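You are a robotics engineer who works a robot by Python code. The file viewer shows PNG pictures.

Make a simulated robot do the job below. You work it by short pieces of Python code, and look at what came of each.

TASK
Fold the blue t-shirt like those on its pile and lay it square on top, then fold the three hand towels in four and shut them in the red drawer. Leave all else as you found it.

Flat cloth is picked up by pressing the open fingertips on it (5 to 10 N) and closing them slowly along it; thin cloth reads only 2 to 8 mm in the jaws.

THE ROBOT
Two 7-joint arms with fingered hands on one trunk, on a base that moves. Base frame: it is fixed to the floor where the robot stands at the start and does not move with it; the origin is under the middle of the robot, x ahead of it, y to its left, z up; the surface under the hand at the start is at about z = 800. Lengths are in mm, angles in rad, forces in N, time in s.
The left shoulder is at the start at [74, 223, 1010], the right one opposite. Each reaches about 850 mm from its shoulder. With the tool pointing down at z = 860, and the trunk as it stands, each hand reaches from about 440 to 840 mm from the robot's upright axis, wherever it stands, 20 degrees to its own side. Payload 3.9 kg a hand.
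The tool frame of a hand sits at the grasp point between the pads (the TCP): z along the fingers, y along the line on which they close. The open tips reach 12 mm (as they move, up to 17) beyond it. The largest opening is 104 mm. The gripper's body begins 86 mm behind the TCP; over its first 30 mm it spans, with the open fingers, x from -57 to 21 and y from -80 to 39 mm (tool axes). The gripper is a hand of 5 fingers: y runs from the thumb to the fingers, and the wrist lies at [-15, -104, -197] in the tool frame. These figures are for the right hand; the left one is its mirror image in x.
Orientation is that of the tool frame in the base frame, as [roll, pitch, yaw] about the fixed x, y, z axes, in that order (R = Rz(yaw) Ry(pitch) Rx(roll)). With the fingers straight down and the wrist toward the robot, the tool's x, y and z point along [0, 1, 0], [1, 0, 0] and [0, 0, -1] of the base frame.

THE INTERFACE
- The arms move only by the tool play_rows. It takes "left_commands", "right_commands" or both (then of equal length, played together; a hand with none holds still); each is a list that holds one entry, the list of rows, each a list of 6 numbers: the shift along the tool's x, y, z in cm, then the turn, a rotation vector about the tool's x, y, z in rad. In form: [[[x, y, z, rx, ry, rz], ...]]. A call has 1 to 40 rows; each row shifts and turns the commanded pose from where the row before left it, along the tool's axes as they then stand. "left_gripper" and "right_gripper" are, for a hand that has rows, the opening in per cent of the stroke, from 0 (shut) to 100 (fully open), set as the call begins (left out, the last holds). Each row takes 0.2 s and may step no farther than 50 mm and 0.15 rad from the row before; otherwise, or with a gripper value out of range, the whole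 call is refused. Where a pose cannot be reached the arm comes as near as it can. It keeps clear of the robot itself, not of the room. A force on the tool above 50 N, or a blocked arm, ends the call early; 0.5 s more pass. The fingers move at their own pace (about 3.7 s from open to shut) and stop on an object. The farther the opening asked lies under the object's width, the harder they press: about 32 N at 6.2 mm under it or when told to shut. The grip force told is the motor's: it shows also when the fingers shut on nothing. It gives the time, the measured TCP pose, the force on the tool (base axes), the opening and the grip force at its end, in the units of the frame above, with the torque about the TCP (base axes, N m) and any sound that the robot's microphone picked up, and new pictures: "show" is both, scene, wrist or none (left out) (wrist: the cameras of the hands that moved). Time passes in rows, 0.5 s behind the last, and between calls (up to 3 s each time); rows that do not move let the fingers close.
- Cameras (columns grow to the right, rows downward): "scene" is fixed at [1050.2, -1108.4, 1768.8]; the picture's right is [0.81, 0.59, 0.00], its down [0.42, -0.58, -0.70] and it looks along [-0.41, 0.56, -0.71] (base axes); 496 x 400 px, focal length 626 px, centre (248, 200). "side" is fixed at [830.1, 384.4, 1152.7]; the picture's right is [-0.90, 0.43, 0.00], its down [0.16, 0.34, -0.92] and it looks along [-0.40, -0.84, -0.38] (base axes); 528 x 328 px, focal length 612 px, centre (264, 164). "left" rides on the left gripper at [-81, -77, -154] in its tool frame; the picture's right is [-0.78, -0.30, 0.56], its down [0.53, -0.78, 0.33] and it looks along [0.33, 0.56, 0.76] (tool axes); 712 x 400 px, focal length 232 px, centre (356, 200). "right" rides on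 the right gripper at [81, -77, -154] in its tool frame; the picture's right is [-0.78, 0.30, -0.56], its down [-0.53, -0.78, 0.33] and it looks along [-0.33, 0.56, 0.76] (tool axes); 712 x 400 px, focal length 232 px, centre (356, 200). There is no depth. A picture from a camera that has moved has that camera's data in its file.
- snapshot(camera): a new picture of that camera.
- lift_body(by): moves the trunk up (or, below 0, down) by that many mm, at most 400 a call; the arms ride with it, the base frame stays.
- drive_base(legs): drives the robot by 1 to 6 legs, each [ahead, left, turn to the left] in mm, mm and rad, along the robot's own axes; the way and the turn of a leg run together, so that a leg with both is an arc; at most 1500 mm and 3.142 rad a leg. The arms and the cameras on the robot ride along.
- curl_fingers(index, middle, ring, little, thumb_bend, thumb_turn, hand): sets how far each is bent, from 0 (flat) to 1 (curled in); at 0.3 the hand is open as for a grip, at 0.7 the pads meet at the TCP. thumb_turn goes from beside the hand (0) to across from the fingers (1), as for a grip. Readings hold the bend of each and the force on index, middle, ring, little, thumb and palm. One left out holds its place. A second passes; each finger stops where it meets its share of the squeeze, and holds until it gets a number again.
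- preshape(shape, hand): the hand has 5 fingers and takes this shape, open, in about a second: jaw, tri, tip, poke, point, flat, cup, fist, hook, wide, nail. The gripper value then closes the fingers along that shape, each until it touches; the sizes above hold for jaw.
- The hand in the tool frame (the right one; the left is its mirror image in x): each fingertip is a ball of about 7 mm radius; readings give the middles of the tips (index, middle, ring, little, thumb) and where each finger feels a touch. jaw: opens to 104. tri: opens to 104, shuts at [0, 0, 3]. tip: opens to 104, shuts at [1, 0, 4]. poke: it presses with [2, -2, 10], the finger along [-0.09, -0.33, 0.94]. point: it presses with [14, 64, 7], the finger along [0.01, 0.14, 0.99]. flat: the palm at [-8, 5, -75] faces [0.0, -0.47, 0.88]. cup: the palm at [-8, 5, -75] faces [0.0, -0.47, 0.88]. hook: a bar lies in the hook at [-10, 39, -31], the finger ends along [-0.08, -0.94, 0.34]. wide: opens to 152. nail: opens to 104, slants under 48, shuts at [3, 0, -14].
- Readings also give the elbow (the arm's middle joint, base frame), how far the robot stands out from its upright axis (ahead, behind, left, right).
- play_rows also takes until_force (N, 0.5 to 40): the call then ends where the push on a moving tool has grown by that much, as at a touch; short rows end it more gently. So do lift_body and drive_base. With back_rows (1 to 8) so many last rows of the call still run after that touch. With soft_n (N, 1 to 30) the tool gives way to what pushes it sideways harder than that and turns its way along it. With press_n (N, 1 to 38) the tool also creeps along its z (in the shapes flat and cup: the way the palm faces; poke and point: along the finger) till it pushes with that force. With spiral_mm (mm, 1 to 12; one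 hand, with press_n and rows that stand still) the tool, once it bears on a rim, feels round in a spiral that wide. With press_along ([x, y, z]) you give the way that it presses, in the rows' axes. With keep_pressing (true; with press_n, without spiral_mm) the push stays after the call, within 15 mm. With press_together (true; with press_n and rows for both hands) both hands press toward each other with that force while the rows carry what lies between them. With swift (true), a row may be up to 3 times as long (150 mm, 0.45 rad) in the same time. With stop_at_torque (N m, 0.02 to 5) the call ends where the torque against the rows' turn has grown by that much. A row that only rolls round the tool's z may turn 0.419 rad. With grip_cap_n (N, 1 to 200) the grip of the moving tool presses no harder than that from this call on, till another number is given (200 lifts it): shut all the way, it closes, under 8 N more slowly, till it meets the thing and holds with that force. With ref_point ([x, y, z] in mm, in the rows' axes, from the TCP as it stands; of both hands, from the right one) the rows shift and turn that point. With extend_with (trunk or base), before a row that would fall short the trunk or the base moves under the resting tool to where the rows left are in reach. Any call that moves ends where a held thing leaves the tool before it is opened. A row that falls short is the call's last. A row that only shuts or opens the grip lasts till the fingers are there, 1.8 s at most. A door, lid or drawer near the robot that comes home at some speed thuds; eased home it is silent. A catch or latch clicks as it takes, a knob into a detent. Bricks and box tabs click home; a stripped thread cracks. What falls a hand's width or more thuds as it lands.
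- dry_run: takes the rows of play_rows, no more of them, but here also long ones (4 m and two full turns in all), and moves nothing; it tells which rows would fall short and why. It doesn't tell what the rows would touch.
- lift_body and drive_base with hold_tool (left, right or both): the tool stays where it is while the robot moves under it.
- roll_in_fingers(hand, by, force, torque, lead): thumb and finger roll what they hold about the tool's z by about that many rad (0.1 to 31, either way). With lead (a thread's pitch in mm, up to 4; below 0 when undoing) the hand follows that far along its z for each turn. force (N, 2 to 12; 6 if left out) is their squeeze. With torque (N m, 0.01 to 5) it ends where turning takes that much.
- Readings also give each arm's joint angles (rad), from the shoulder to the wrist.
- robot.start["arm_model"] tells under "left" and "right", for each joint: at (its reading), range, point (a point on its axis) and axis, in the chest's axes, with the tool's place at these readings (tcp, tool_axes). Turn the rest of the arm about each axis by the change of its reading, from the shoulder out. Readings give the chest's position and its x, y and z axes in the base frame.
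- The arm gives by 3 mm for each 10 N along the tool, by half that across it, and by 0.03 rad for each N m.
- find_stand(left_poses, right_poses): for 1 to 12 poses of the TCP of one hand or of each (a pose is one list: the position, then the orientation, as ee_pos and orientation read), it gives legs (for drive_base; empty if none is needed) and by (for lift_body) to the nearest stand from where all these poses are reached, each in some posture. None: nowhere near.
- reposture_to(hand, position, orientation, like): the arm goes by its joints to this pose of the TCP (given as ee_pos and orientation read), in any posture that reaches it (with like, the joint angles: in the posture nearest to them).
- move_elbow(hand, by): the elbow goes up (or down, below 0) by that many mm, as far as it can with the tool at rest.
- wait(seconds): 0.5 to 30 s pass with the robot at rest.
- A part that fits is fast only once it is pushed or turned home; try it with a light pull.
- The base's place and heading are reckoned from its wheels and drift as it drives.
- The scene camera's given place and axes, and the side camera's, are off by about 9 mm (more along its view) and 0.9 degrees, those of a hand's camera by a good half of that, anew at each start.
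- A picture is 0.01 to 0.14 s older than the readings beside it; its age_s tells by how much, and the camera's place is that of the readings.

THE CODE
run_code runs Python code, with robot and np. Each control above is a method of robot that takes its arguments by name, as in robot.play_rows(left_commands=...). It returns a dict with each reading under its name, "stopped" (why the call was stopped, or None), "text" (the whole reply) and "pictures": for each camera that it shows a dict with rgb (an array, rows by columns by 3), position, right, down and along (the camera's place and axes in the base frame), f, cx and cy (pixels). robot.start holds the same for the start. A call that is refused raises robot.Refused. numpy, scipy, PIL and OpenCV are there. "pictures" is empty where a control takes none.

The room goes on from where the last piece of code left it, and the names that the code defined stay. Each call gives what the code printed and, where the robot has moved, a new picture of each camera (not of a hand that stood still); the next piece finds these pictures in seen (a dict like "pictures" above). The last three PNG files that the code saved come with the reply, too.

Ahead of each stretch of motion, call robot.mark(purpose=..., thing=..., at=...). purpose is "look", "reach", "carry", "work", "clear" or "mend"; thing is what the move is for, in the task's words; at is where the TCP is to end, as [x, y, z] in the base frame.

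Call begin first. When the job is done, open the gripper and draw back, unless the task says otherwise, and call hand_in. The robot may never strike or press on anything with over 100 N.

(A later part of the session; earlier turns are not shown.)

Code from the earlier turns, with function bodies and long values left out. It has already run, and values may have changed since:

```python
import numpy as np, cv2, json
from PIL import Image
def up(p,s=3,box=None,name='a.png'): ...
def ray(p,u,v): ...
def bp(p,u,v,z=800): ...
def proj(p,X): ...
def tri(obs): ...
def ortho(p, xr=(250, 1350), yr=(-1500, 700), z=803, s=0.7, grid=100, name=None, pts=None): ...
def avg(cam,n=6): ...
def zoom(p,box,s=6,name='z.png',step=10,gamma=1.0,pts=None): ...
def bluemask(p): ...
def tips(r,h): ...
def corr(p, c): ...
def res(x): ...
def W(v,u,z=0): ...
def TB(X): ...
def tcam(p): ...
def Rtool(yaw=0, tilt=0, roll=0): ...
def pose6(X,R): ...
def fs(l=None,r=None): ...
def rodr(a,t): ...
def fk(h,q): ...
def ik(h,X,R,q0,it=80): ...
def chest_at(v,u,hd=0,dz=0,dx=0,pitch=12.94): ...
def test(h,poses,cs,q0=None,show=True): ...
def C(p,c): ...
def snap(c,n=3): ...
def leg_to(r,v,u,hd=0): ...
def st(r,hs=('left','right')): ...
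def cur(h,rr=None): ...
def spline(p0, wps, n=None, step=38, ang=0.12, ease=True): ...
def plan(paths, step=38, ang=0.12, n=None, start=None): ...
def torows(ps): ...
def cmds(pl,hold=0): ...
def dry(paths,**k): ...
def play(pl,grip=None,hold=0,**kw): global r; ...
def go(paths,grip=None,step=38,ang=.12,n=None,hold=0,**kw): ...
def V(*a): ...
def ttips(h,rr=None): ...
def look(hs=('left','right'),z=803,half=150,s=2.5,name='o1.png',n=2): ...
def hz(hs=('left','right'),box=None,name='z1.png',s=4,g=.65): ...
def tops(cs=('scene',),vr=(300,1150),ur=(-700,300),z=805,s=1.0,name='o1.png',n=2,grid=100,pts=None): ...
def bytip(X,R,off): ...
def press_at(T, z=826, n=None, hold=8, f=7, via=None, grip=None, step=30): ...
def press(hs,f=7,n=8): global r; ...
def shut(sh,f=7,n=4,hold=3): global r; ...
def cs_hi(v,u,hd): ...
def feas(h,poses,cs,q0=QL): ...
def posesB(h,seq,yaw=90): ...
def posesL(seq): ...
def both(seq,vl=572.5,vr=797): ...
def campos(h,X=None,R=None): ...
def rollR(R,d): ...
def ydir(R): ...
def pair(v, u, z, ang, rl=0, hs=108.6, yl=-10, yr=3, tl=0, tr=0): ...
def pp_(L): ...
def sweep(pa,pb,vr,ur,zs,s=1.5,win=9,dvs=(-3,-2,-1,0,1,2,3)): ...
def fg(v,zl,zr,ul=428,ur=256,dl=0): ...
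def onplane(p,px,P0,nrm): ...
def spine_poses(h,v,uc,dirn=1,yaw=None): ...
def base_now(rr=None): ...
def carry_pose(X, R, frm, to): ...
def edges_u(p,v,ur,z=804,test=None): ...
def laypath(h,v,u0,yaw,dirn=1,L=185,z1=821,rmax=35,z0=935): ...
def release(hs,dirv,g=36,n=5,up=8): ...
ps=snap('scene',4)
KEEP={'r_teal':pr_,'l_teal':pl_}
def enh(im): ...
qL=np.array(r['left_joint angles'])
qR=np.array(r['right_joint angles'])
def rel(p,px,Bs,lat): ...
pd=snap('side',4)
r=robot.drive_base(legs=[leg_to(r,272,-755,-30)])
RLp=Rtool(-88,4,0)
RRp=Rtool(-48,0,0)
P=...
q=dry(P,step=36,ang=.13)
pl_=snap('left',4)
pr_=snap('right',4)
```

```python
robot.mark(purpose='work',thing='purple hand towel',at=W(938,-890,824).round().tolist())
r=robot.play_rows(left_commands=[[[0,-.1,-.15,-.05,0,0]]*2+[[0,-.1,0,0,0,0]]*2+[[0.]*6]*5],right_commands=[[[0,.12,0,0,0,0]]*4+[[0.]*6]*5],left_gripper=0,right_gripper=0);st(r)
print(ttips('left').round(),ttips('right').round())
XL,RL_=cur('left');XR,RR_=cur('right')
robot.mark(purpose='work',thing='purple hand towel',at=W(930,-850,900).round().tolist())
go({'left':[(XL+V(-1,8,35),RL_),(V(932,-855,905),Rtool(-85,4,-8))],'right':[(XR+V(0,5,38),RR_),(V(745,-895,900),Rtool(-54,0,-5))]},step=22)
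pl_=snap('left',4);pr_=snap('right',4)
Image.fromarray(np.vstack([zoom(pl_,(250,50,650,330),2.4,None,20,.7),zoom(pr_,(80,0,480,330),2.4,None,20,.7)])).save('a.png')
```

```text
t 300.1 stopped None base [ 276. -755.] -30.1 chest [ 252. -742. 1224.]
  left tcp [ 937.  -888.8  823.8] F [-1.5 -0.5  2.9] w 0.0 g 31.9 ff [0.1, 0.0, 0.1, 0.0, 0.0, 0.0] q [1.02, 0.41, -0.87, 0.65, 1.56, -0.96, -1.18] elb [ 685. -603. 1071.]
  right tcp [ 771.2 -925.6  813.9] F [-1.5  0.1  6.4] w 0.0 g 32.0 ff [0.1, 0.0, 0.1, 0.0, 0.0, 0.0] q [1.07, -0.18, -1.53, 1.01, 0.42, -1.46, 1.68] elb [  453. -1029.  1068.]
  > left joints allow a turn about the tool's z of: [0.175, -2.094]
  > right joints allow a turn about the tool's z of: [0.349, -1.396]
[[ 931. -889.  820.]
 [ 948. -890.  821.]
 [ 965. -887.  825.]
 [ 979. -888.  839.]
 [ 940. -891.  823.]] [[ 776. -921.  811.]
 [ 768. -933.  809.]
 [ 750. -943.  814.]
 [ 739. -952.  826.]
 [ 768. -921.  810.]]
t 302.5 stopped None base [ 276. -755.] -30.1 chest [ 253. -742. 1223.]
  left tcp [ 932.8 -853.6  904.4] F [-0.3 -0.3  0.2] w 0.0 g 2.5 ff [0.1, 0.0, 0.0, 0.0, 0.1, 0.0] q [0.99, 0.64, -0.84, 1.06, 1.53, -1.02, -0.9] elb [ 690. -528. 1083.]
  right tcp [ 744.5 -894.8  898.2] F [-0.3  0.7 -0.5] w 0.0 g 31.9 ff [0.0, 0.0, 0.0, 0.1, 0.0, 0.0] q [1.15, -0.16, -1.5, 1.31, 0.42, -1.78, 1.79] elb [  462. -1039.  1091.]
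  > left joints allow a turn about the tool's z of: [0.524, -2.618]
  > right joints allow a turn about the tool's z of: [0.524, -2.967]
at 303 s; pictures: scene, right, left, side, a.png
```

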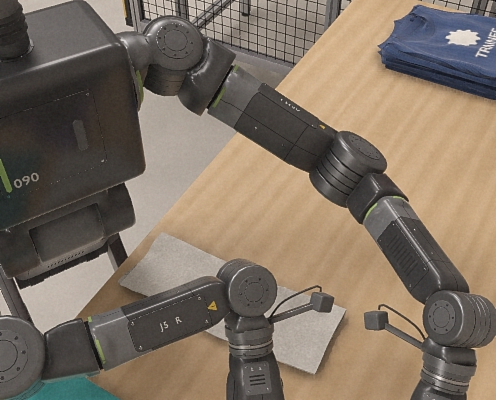

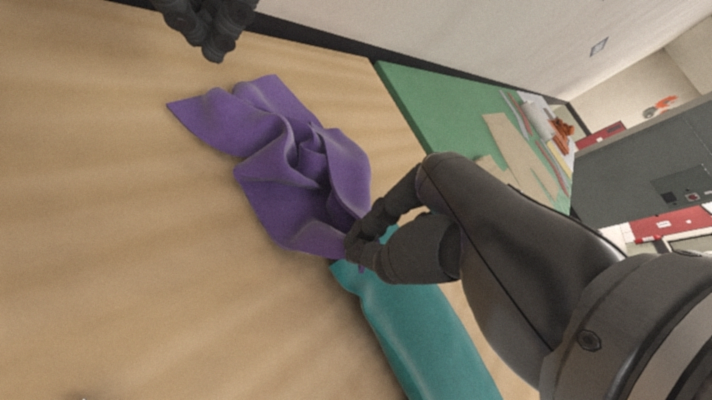

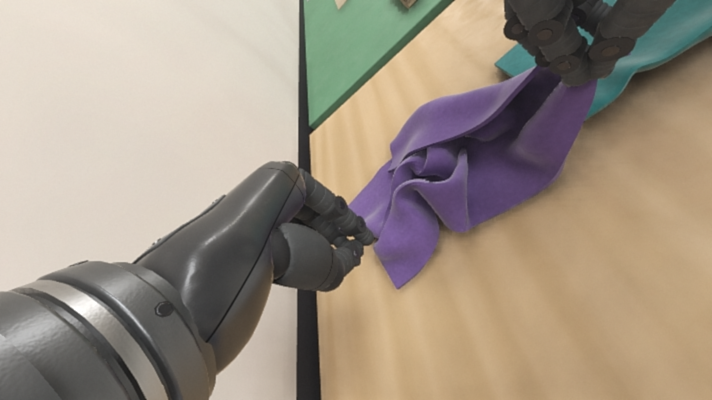

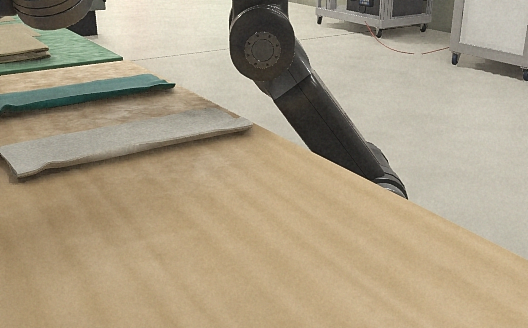

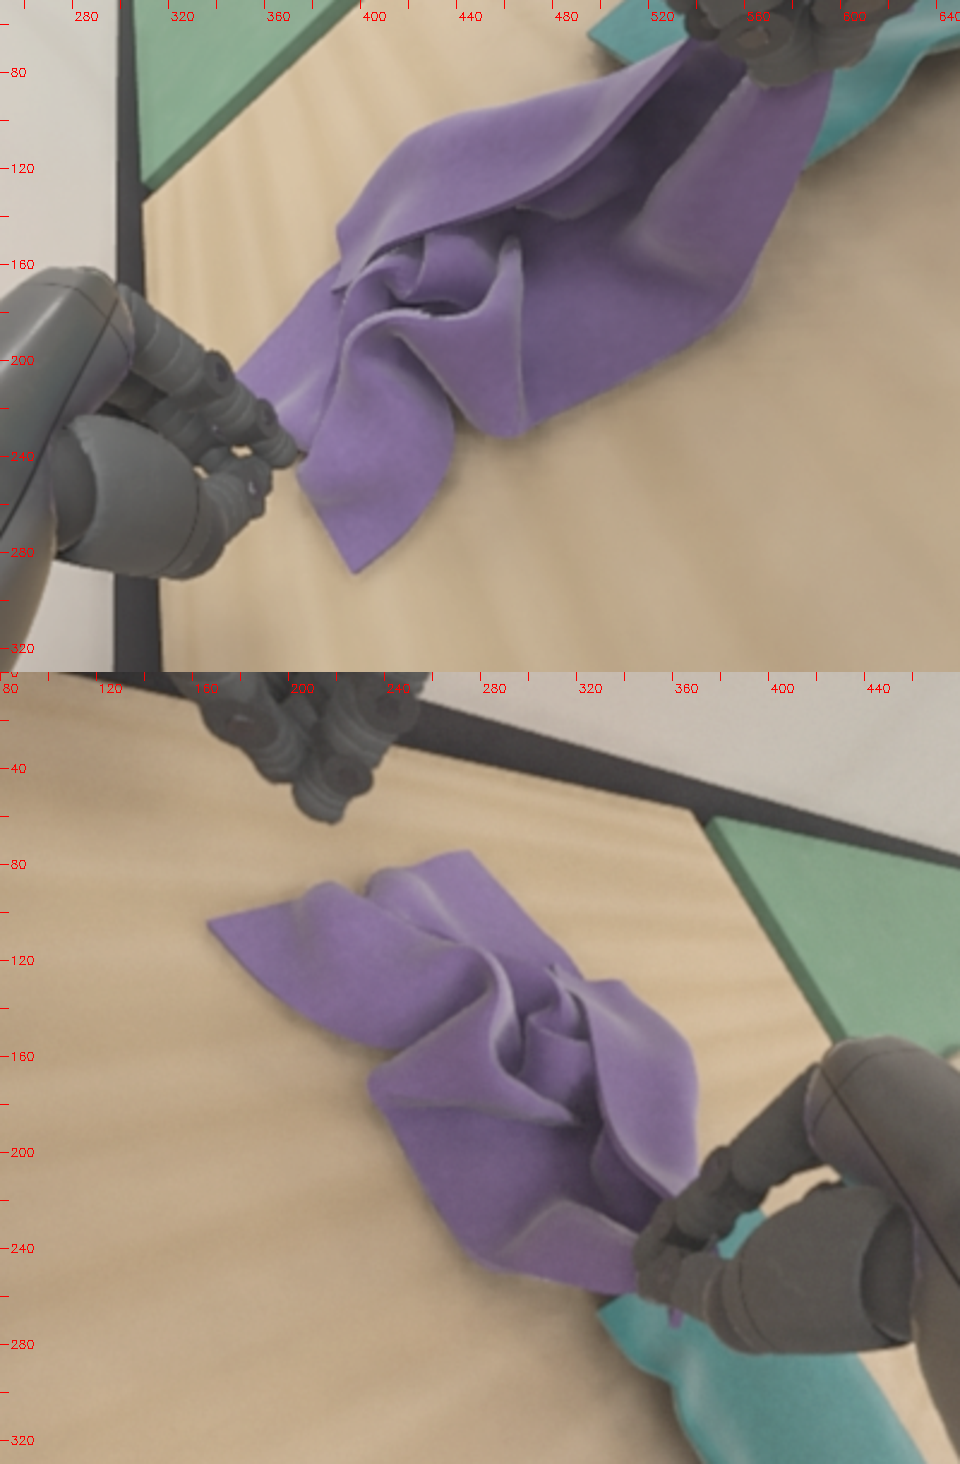

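```python
pl_=snap('left',10);pr_=snap('right',10)
ims=[enh(ortho(p,(860,1030),(-980,-820),804,4,20)) for p in (pl_,pr_)]
Image.fromarray(np.hstack(ims)).save('c.png')
for nm,a,b in [('C',(398,288.5),(166,104)),('arch',(376,247),(215,88)),('valley',(381,263),(201,96)),('ridge',(392,258),(200,120))]:
    X,e=tri([(pl_,*a),(pr_,*b)]);print(nm,X.round(),np.round(e,1).tolist())
```

```text
C [ 957. -838.  811.] [[-0.7, -1.1], [-1.4, 0.5]]
arch [ 959. -882.  832.] [[-0.2, -0.2], [-0.3, 0.2]]
valley [ 977. -878.  799.] [[-0.4, -0.6], [-0.8, 0.4]]
ridge [ 966. -880.  778.] [[4.0, 3.5], [4.1, -3.9]]
at 303 s; pictures: c.png
```

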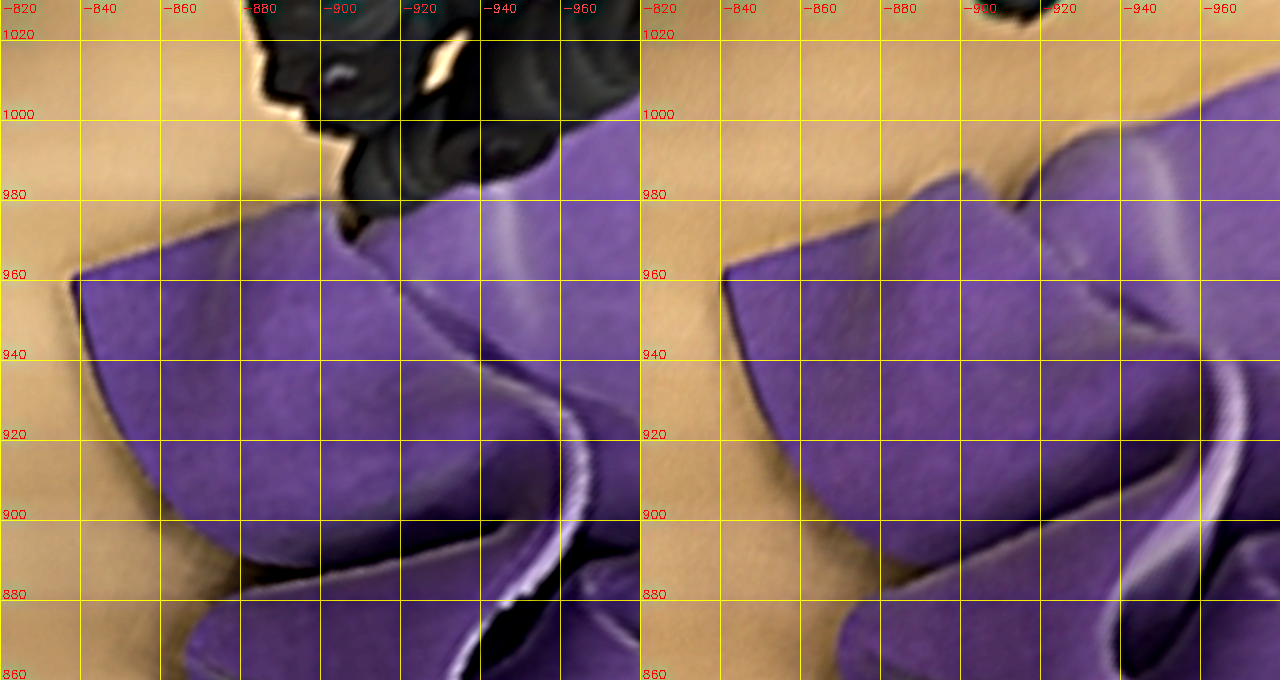

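```python
robot.mark(purpose='mend',thing='purple hand towel',at=W(944,-865,814).round().tolist())
RLp=Rtool(-80,2,0)
go({'left':[(V(942,-863,850),RLp),(V(944,-865,819),RLp)]},grip=23,n=7)
press(['left'],7,6);print(ttips('left').round())
pr_=snap('right',3);a=zoom(pr_,(110,20,310,180),4,None,20,.7)
if ttips('left')[:2,2].max()<814:
    shut({'left':0},7,n=4,hold=3);print(ttips('left').round())
pr_=snap('right',3);Image.fromarray(np.hstack([a,zoom(pr_,(110,20,310,180),4,None,20,.7)])).save('a.png')
```

```text
t 304.4 stopped None base [ 276. -755.] -30.1 chest [ 252. -742. 1223.]
  left tcp [ 943.9 -865.8  820.6] F [-1.   0.1  4.4] w 25.8 g 0.0 ff [0.1, 0.1, 0.0, 0.0, 0.0, 0.0] q [1.02, 0.44, -0.89, 0.71, 1.43, -0.96, -0.94] elb [ 686. -592. 1072.]
  > left joints allow a turn about the tool's z of: [0.175, -2.094]
t 305.9 stopped None base [ 276. -755.] -30.1 chest [ 252. -742. 1223.]
  left tcp [ 944.3 -865.9  819.9] F [-2.1  0.9  6.3] w 24.6 g 0.0 ff [0.0, 0.1, 0.1, 0.1, 0.0, 0.0] q [1.02, 0.44, -0.89, 0.7, 1.44, -0.96, -0.95] elb [ 686. -593. 1072.]
  > left joints allow a turn about the tool's z of: [0.175, -2.094]
[[ 942. -885.  816.]
 [ 959. -882.  816.]
 [ 974. -881.  821.]
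 [ 991. -881.  834.]
 [ 942. -845.  817.]]
at 306 s; pictures: scene, left, side, a.png
```

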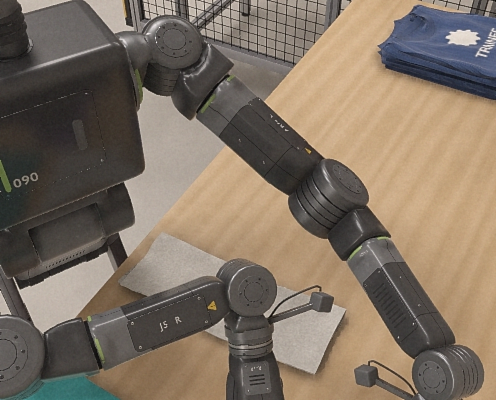

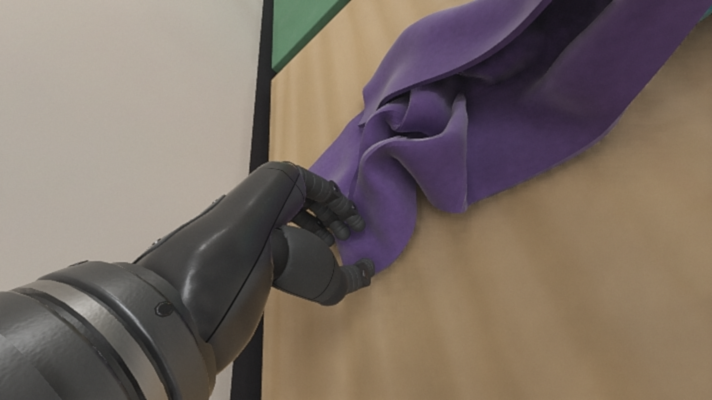

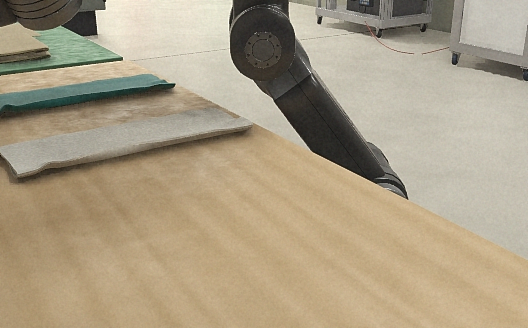

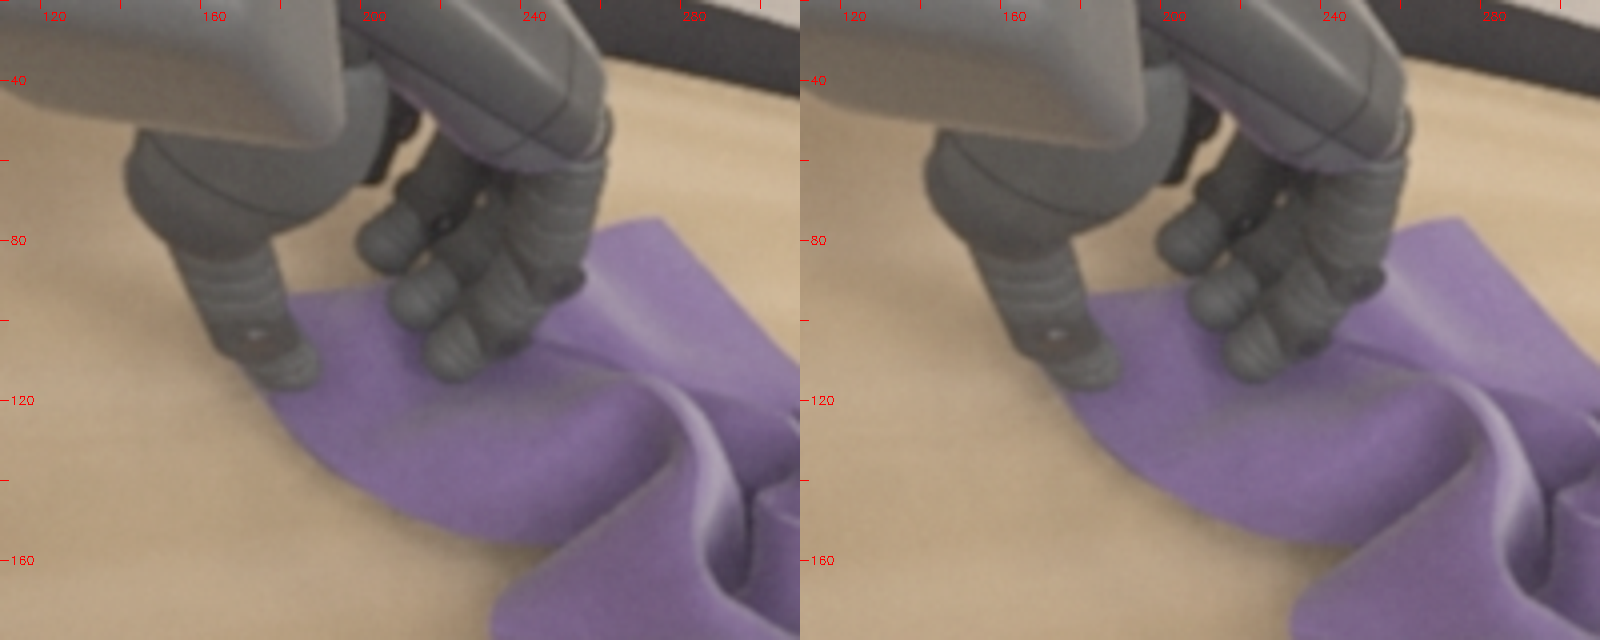

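```python
robot.mark(purpose='mend',thing='purple hand towel',at=W(948,-838,814).round().tolist())
oT=(0,-20.5,3);R1=Rtool(-80,2,-17)
go({'left':[bytip((941,-848,816),Rtool(-80,2,-8),oT),bytip((941,-848,809.5),R1,oT)]},n=4)
print(ttips('left').round())
X,R=cur('left')
go({'left':[(X+V(4,30,0),R)]},n=5,press_n=3.5);t=ttips('left');print(t.round())
go({'left':[bytip((t[4,0],t[4,1],809),RLp,oT)]},n=4)
press(['left'],7,4);print(ttips('left').round())
pr_=snap('right',3);pl_=snap('left',3);Image.fromarray(np.hstack([zoom(pr_,(60,20,290,200),3.5,None,20,.7),zoom(pl_,(290,140,490,320),3.5,None,20,.7)])).save('a.png')
```

```text
t 307.2 stopped None base [ 276. -755.] -30.1 chest [ 252. -741. 1223.]
  left tcp [ 944.2 -865.7  817.8] F [-0.3  1.1  6.4] w 23.7 g 0.1 ff [0.0, 0.1, 0.0, 0.0, 0.0, 0.0] q [0.86, 0.49, -0.68, 0.78, 1.65, -0.86, -1.22] elb [ 667. -561. 1039.]
  > left joints allow a turn about the tool's z of: [0.349, -0.349]
[[ 942. -888.  820.]
 [ 959. -882.  820.]
 [ 974. -880.  824.]
 [ 990. -876.  838.]
 [ 942. -849.  809.]]
t 308.7 stopped None base [ 276. -755.] -30.1 chest [ 252. -742. 1223.]
  left tcp [ 948.3 -838.6  817.3] F [-1.1 -2.8  8. ] w 23.7 g 0.0 ff [0.1, 0.0, 0.0, 0.0, 0.1, 0.0] q [0.83, 0.53, -0.65, 0.79, 1.68, -0.89, -1.26] elb [ 666. -544. 1038.]
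  > left joints allow a turn about the tool's z of: [0.349, -0.349]
[[ 946. -859.  818.]
 [ 963. -855.  819.]
 [ 978. -853.  824.]
 [ 994. -849.  837.]
 [ 945. -823.  809.]]
t 310.0 stopped None base [ 276. -755.] -30.1 chest [ 252. -742. 1223.]
  left tcp [ 949.1 -844.2  813.1] F [-0.3 -1.9  9.1] w 23.9 g 0.0 ff [0.0, 0.0, 0.0, 0.1, 0.0, 0.0] q [0.99, 0.47, -0.85, 0.7, 1.44, -0.98, -0.99] elb [ 685. -581. 1068.]
  > left joints allow a turn about the tool's z of: [0.175, -2.269]
t 311.3 stopped None base [ 276. -755.] -30.1 chest [ 252. -741. 1223.]
  left tcp [ 949.4 -842.4  813.1] F [0.1 0.5 7.6] w 26.0 g 0.0 ff [0.0, 0.0, 0.1, 0.1, 0.0, 0.1] q [0.99, 0.47, -0.85, 0.71, 1.44, -0.98, -0.99] elb [ 685. -579. 1067.]
  > left joints allow a turn about the tool's z of: [0.175, -2.269]
[[ 947. -863.  810.]
 [ 963. -860.  810.]
 [ 979. -858.  814.]
 [ 996. -858.  827.]
 [ 945. -821.  810.]]
at 311 s; pictures: scene, left, side, a.png
```

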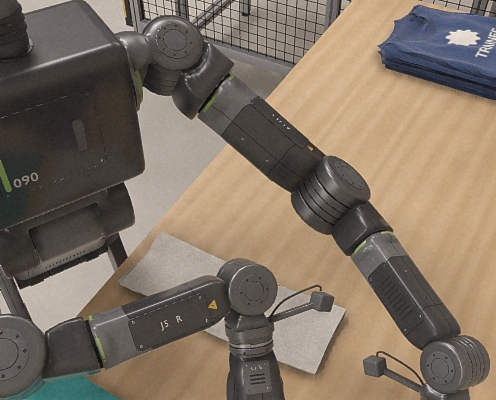

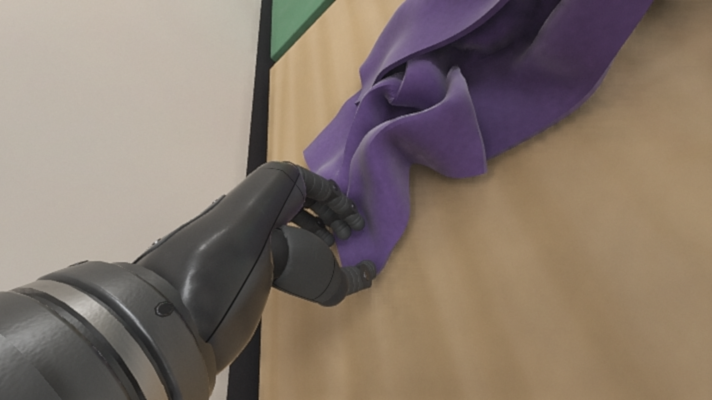

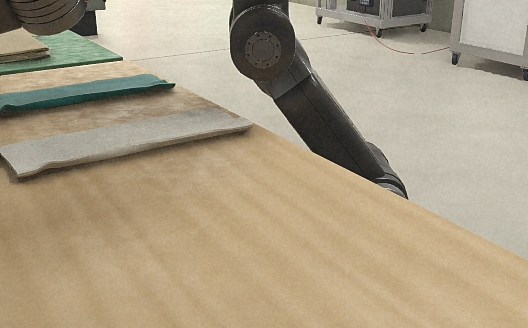

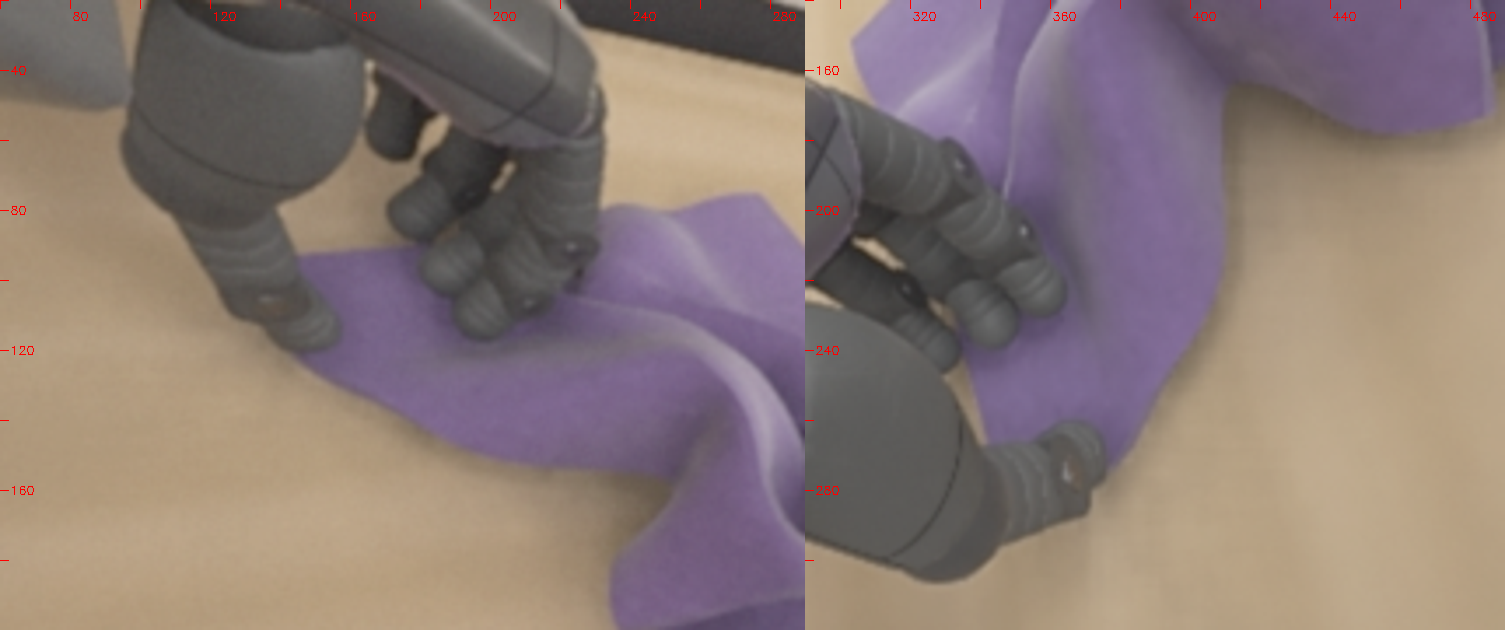

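```python
robot.mark(purpose='work',thing='purple hand towel',at=W(900,-780,1130).round().tolist())
shut({'left':0},7,n=4,hold=3);print(ttips('left').round())
XL,RL_=cur('left');XR,RR_=cur('right')
P={'left':[(XL+V(-4,4,70),RL_),(V(930,-805,1010),Rtool(-60,0,-10)),(V(900,-780,1130),Rtool(-42,0,-20))],'right':[(XR+V(8,-12,15),RR_),(V(765,-960,1010),Rtool(-48,0,-12)),(V(750,-970,1130),Rtool(-34,0,-20))]}
q=dry(P,step=28)
if 'every row' in q['text']:
    go(P,step=28)
    pl_=snap('left',3);pr_=snap('right',3)
```

```text
t 314.2 stopped None base [ 276. -755.] -30.1 chest [ 253. -741. 1223.]
  left tcp [ 950.  -841.8  813.5] F [0.8 0.5 7.3] w 0.0 g 32.1 ff [0.1, 0.0, 0.1, 0.0, 0.0, 0.1] q [0.99, 0.47, -0.85, 0.71, 1.43, -0.98, -0.99] elb [ 685. -579. 1068.]
  > left joints allow a turn about the tool's z of: [0.175, -2.269]
[[ 944. -843.  810.]
 [ 962. -845.  809.]
 [ 977. -837.  815.]
 [ 991. -837.  827.]
 [ 948. -835.  810.]]
14 rows: every row is in reach
left fingertips at the last pose, as now bent (base frame): [[988.0, -668.0, 1124.0], [1003.0, -657.0, 1124.0], [1006.0, -640.0, 1126.0], [1013.0, -626.0, 1138.0], [985.0, -660.0, 1121.0]]
right fingertips at the last pose, as now bent (base frame): [[869.0, -865.0, 1127.0], [867.0, -879.0, 1127.0], [853.0, -894.0, 1129.0], [843.0, -906.0, 1141.0], [861.0, -868.0, 1124.0]]
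t 318.0 stopped None base [ 276. -755.] -30.1 chest [ 253. -742. 1223.]
  left tcp [ 900.  -780.8 1126.3] F [-0.5 -0.4 -0.3] w 0.0 g 32.4 ff [0.0, 0.0, 0.0, 0.0, 0.0, 0.0] q [1.04, 1.02, -0.67, 1.88, 0.99, -1.16, 0.46] elb [ 674. -414. 1143.]
  right tcp [ 749.1 -971.6 1129.3] F [-0.   1.2 -0.3] w 0.0 g 32.0 ff [0.0, 0.0, 0.1, 0.0, 0.0, 0.0] q [1.62, 0.16, -1.43, 1.75, 0.63, -1.72, 1.51] elb [  440. -1147.  1239.]
  > left joints allow a turn about the tool's z of: [3.142, -2.618]
  > right joints allow a turn about the tool's z of: [1.92, -3.316]
at 322 s; pictures: scene, right, left, side
```

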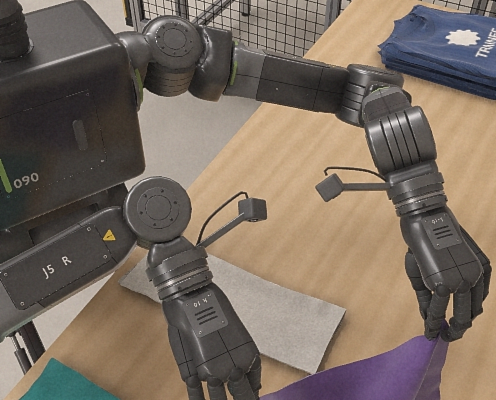

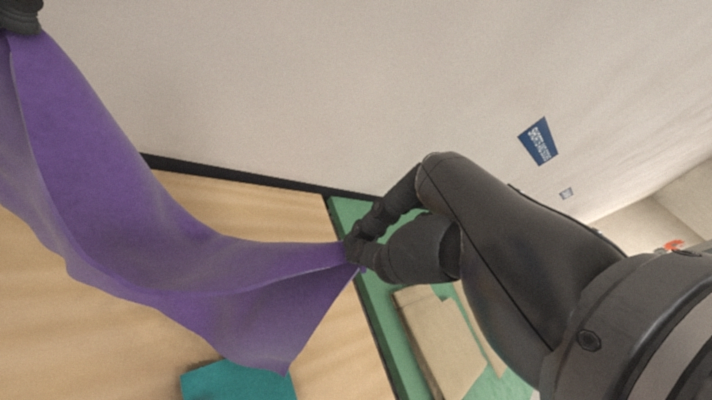

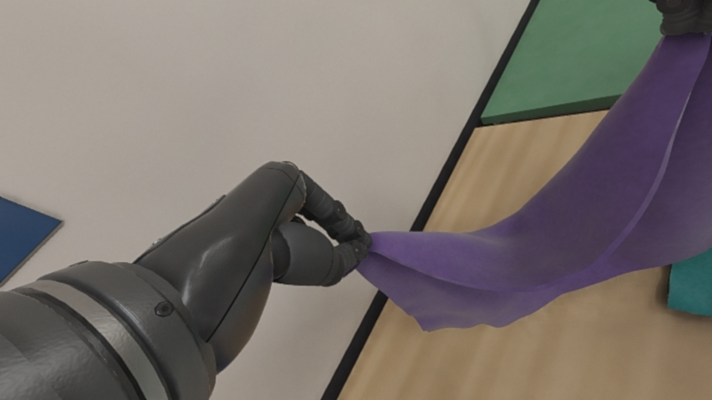

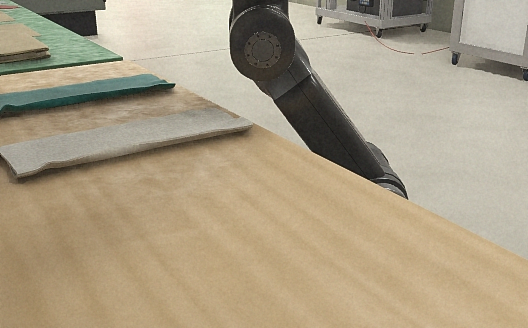

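```python
B=base_now()
def relp(a,l,z,yaw,roll=0,tilt=0,Bs=None):
    return carry_pose((a,l,z),Rtool(yaw,tilt,roll),(0,0,0),Bs or base_now())
P={'left':[relp(470,285,1160,0,-12)],'right':[relp(470,-70,1160,0,-12)]}
q=dry(P,step=26)
if 'every row' in q['text']:
    robot.mark(purpose='work',thing='purple hand towel',at=W(*P['right'][-1][0]).round().tolist())
    go(P,step=26)
    pl_=snap('left',3);pr_=snap('right',3)
```

```text
6 rows: every row is in reach
left fingertips at the last pose, as now bent (base frame): [[911.0, -641.0, 1156.0], [925.0, -629.0, 1155.0], [922.0, -610.0, 1160.0], [928.0, -596.0, 1172.0], [909.0, -634.0, 1157.0]]
right fingertips at the last pose, as now bent (base frame): [[777.0, -957.0, 1157.0], [776.0, -970.0, 1157.0], [764.0, -987.0, 1160.0], [757.0, -1000.0, 1172.0], [770.0, -960.0, 1155.0]]
t 325.7 stopped None base [ 276. -755.] -30.1 chest [ 251. -742. 1224.]
  left tcp [ 824.4 -744.2 1159.8] F [-1.2 -1.5  0.1] w 0.0 g 32.1 ff [0.0, 0.0, 0.0, 0.0, 0.1, 0.1] q [1.15, 1.06, -0.65, 2.13, 0.99, -1.58, 0.8] elb [ 675. -407. 1168.]
  right tcp [  647.4 -1051.2  1160.6] F [ 0.5  2.4 -0.1] w 0.0 g 32.7 ff [0.1, 0.0, 0.1, 0.0, 0.0, 0.0] q [1.63, 0.54, -1.26, 2.06, 0.9, -1.74, 1.35] elb [  349. -1232.  1245.]
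  > left joints allow a turn about the tool's z of: [3.665, -2.443]
  > right joints allow a turn about the tool's z of: [2.269, -4.014]
at 329 s; pictures: scene, right, left, side
```

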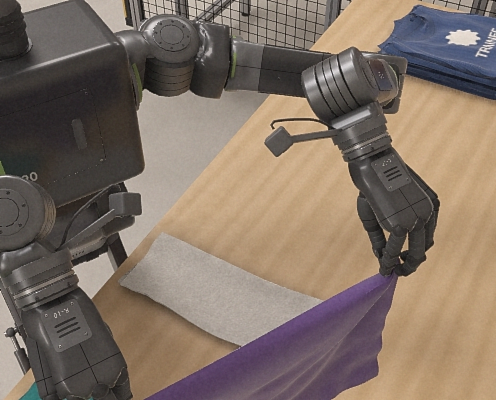

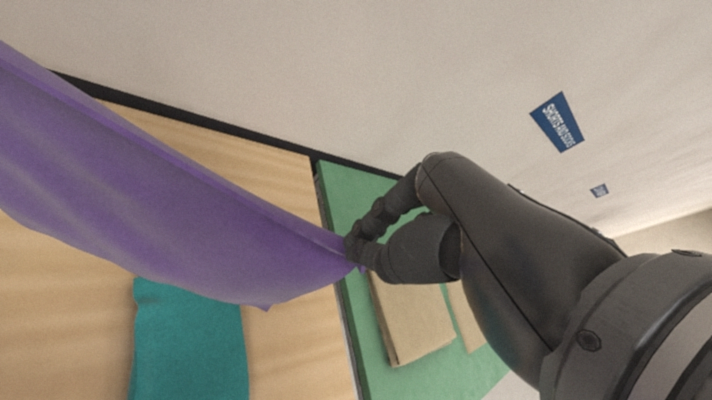

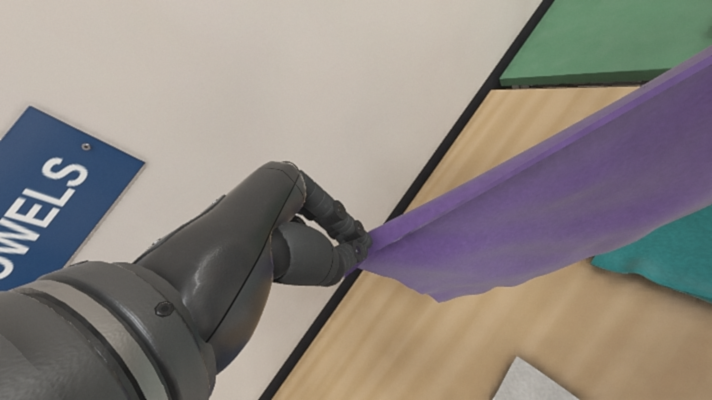

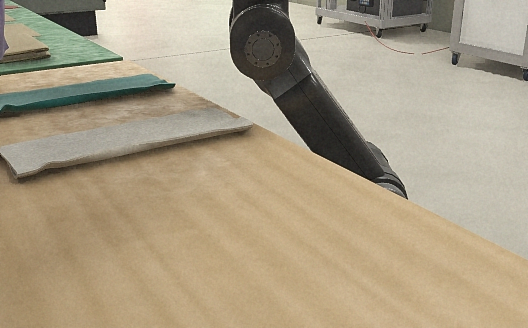

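```python
robot.mark(purpose='carry',thing='purple hand towel',at=W(510,-470,1160).round().tolist())
r=robot.drive_base(legs=[leg_to(r,40,-415,0)]);st(r)
pl_=snap('left',3);pr_=snap('right',3);ps=snap('scene',3);pd=snap('side',3)
zoom(ps,(150,0,496,330),3.2,'a.png',20,.8)
```

```text
t 332.1 stopped None base [  32. -415.] 1.6 chest [   5. -413. 1224.]
  left tcp [ 496.9 -118.  1159.5] F [-0.  -1.9  0.5] w 0.0 g 31.7 ff [0.1, 0.0, 0.1, 0.0, 0.0, 0.1] q [1.16, 1.06, -0.65, 2.13, 0.99, -1.58, 0.8] elb [ 195.   93. 1168.]
  right tcp [ 504.4 -472.1 1160.5] F [-0.9  1.7  0. ] w 0.0 g 32.5 ff [0.1, 0.0, 0.0, 0.1, 0.0, 0.0] q [1.63, 0.53, -1.26, 2.06, 0.9, -1.74, 1.35] elb [ 343. -780. 1245.]
at 336 s; pictures: scene, right, left, side, a.png
```

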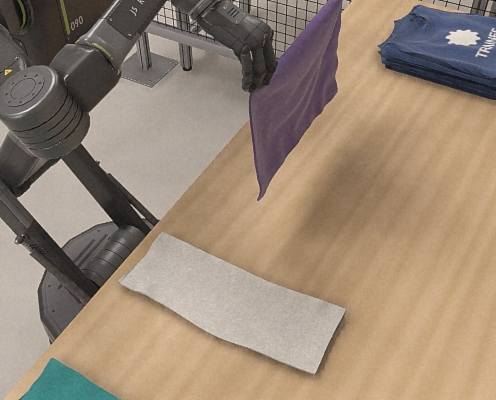

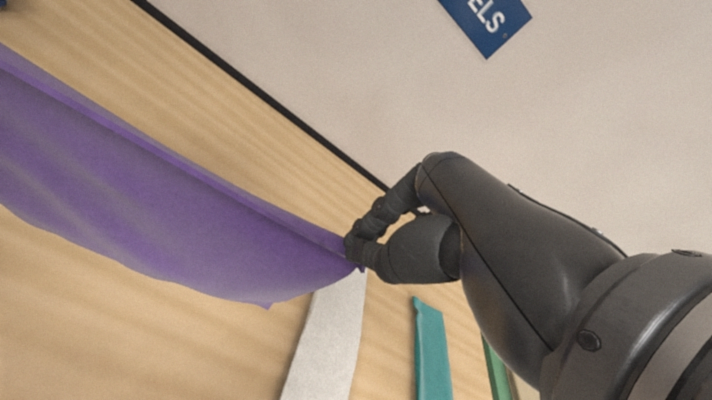

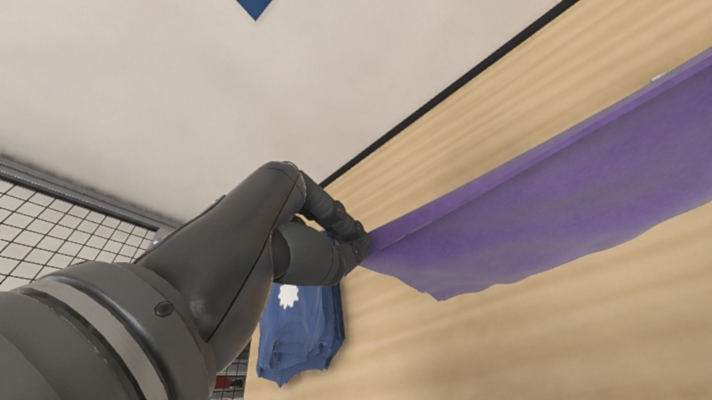

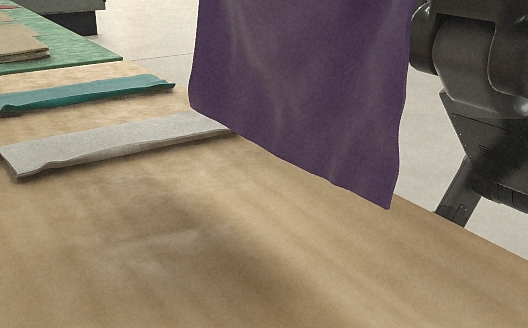

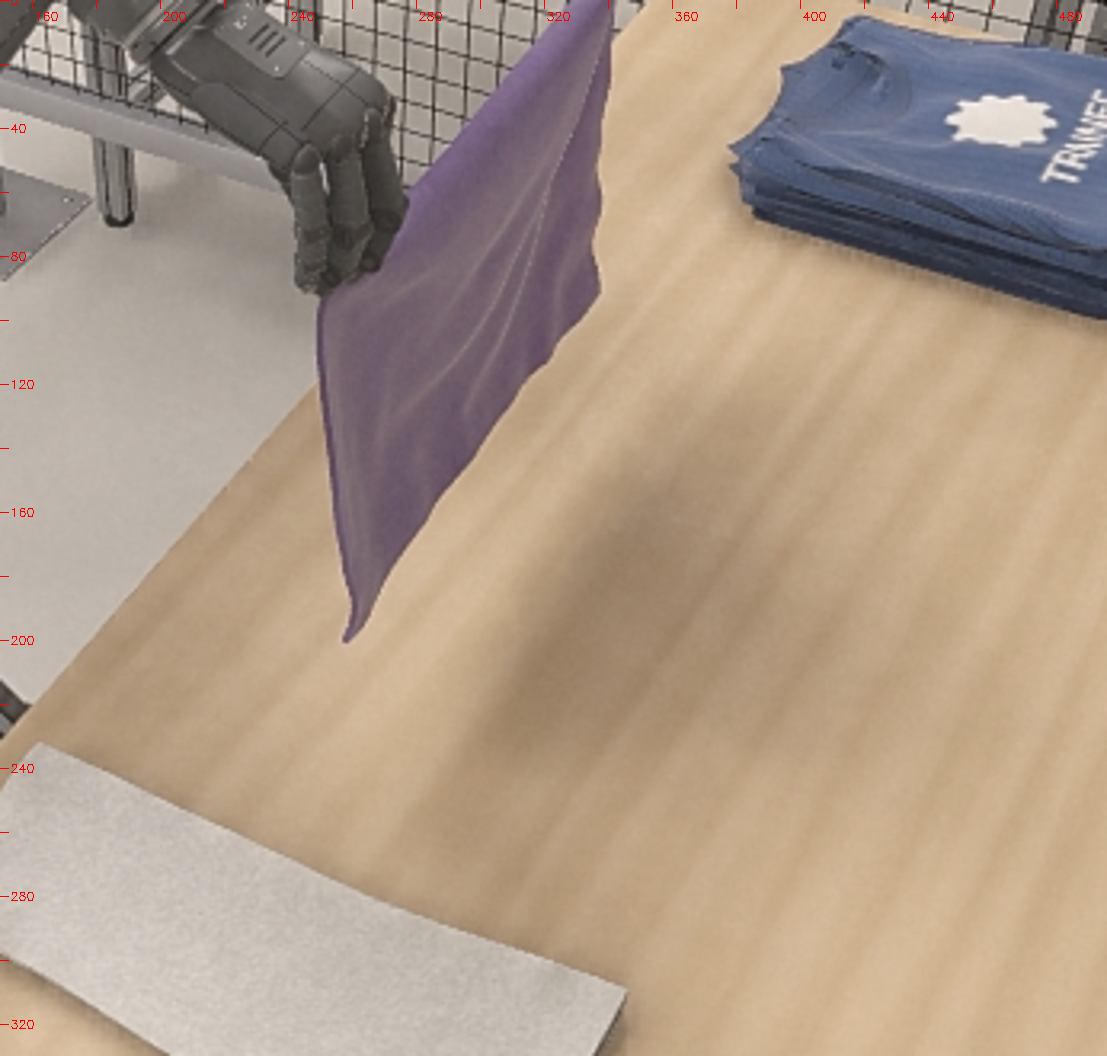

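```python
print(tri([(ps,258,200),(pd,190,103)]),tri([(ps,337,91),(pd,389,208)]))
def two(v,z,roll,uc=-320,half=177,dl=0): return {'left':(V(v+dl,uc+half,z),Rtool(0,0,roll)),'right':(V(v-dl,uc-half,z),Rtool(0,0,roll))}
L=[two(430,1125,-8,-305),two(405,1088,-3,-315),two(440,1055,0),two(540,975,5),two(650,905,8)]
q=dry(pp_(L),step=28)
q2=robot.dry_run(**cmds(plan(pp_(L+[two(590,915,0),two(500,880,-12),two(440,822,-20)]),step=60,ang=.3)));print(q2['text'][:300])
if 'every row' in q['text']:
    robot.mark(purpose='work',thing='purple hand towel',at=W(*L[-1]['right'][0]).round().tolist())
    go(pp_(L),step=28)
    out=tops(('scene','left','right'),(330,760),(-580,-60),804,1.0,'a.png',3,50)
```

```text
(array([ 508.27707671, -488.85100639,  902.19732821]), [array([-0. , -0.1]), array([-0.2,  0.2])]) (array([500.88561693, -90.17161181, 899.48094952]), [array([0.1, 0.1]), array([ 0.1, -0.1])])
18 rows: every row is in reach
left fingertips at the last pose, as now bent (base frame): [[664.0, -66.0, 902.0], [669.0, -48.0, 897.0], [660.0, -33.0, 905.0], [662.0, -18.0, 917.0], [659.0, -60.0, 904.0]]
right fingertips at the last pose, as now bent (base frame): [[708.0, -405.0, 901.0], [712.0, -418.0, 901.0], [711.0, -438.0, 905.0], [716.0, -452.0, 917.0], [702.0, -411.0, 903.0]]
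every row is in reach
left fingertips at the last pose, as now bent (base frame): [[457.0, -92.0, 819.0], [463.0, -74.0, 818.0], [452.0, -59.0, 822.0], [447.0, -45.0, 834.0], [452.0, -86.0, 819.0]]
right fingertips at the last pose, as now bent (base frame): [[501.0, -431.0, 818.0], [505.0, -444.0, 
t 340.6 stopped None base [  32. -415.] 1.5 chest [   7. -413. 1225.]
  left tcp [ 651.4 -142.6  905.1] F [-0.  -0.9 -0.5] w 0.0 g 31.9 ff [0.0, 0.0, 0.0, 0.0, 0.0, 0.0] q [1.06, 0.56, -0.94, 1.17, 0.83, -1.22, 0.44] elb [ 289.  -23. 1094.]
  right tcp [ 651.6 -496.5  905.1] F [-0.5  1.3 -0.1] w 0.0 g 32.0 ff [0.0, 0.1, 0.0, 0.0, 0.0, 0.1] q [1.37, 0.35, -1.56, 1.16, 1.0, -1.12, 0.97] elb [ 359. -723. 1160.]
  > left joints allow a turn about the tool's z of: [1.047, -1.396]
  > right joints allow a turn about the tool's z of: [1.047, -1.222]
at 341 s; pictures: scene, right, left, side, a.png
```

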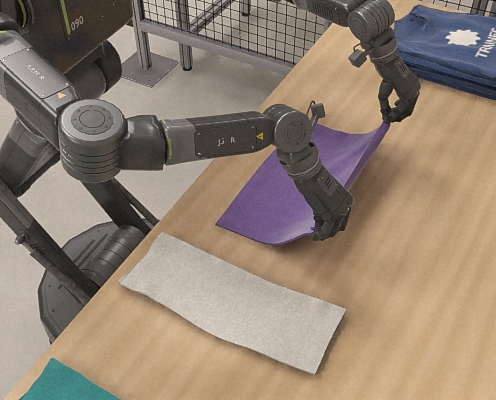

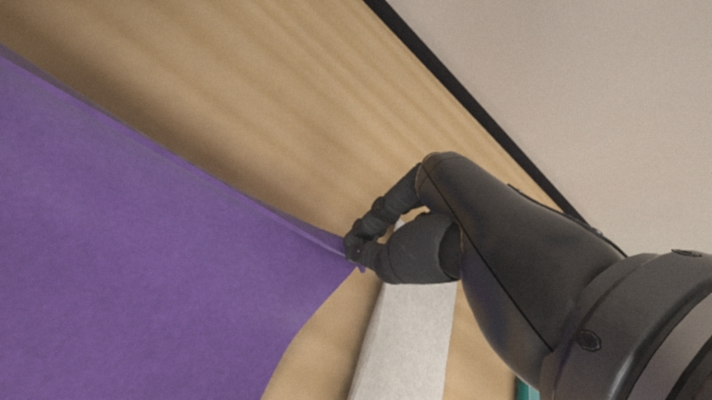

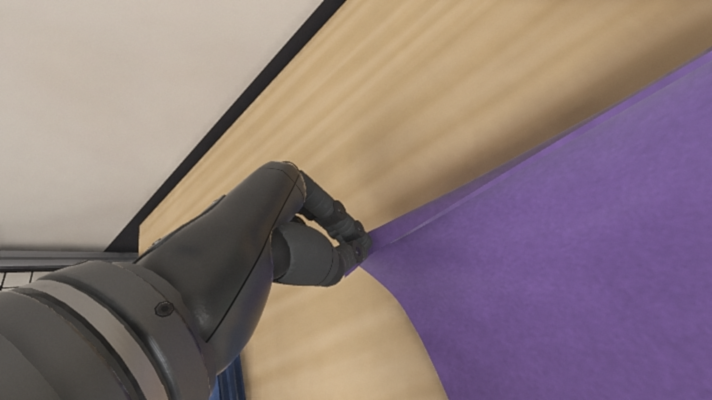

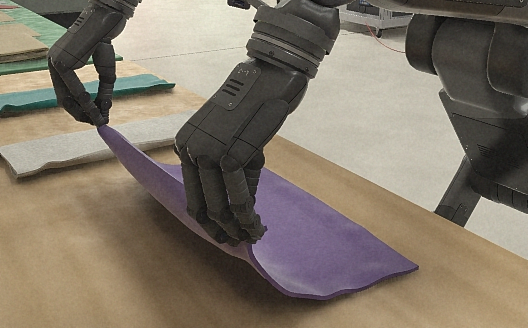

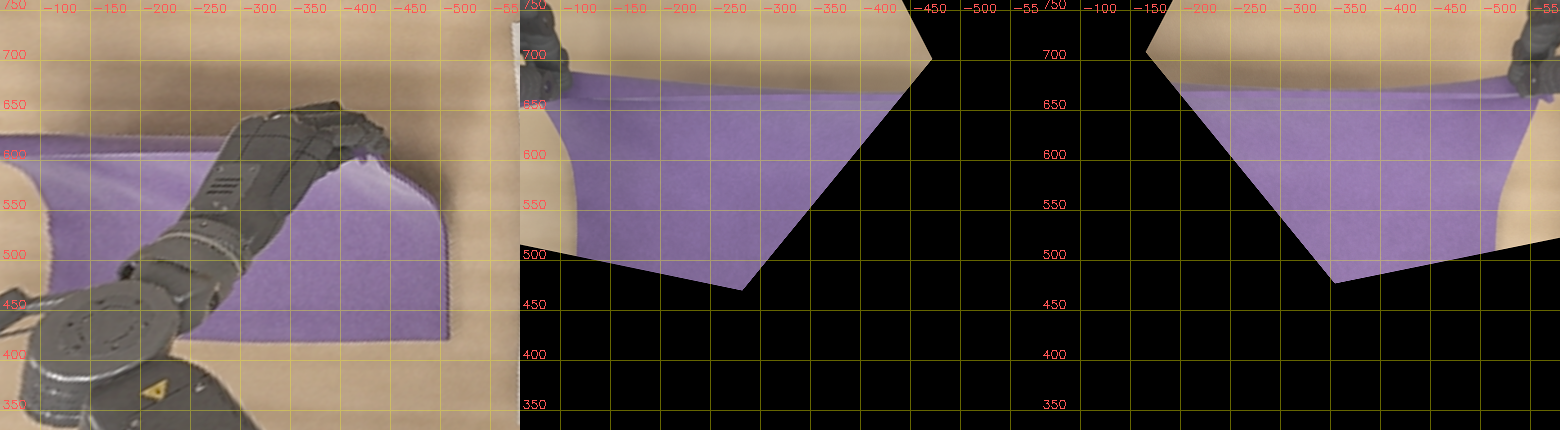

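```python
L=[two(590,915,0),two(525,905,-10),two(478,868,-16)]
robot.mark(purpose='work',thing='purple hand towel',at=W(445,-497,820).round().tolist())
go(pp_(L),step=24)
out=tops(('scene','left','right'),(350,640),(-560,-80),804,1.1,'a.png',3,50)
```

```text
t 343.0 stopped None base [  32. -415.] 1.5 chest [   4. -413. 1224.]
  left tcp [ 476.9 -143.7  868.7] F [-0.2 -1.6  0.6] w 0.0 g 32.1 ff [0.0, 0.1, 0.0, 0.0, 0.0, 0.1] q [0.39, 1.04, -0.85, 2.1, 0.13, -0.96, 1.15] elb [ 111.   87. 1064.]
  right tcp [ 476.8 -497.3  868.5] F [-0.5  2.1 -0.6] w 0.0 g 31.8 ff [0.1, 0.1, 0.0, 0.1, 0.0, 0.1] q [1.14, 0.62, -1.77, 2.07, 0.09, -1.44, 1.74] elb [ 302. -806. 1103.]
  > left joints allow a turn about the tool's z of: [0.698, -1.396]
  > right joints allow a turn about the tool's z of: [1.396, -1.396]
at 343 s; pictures: scene, right, left, side, a.png
```

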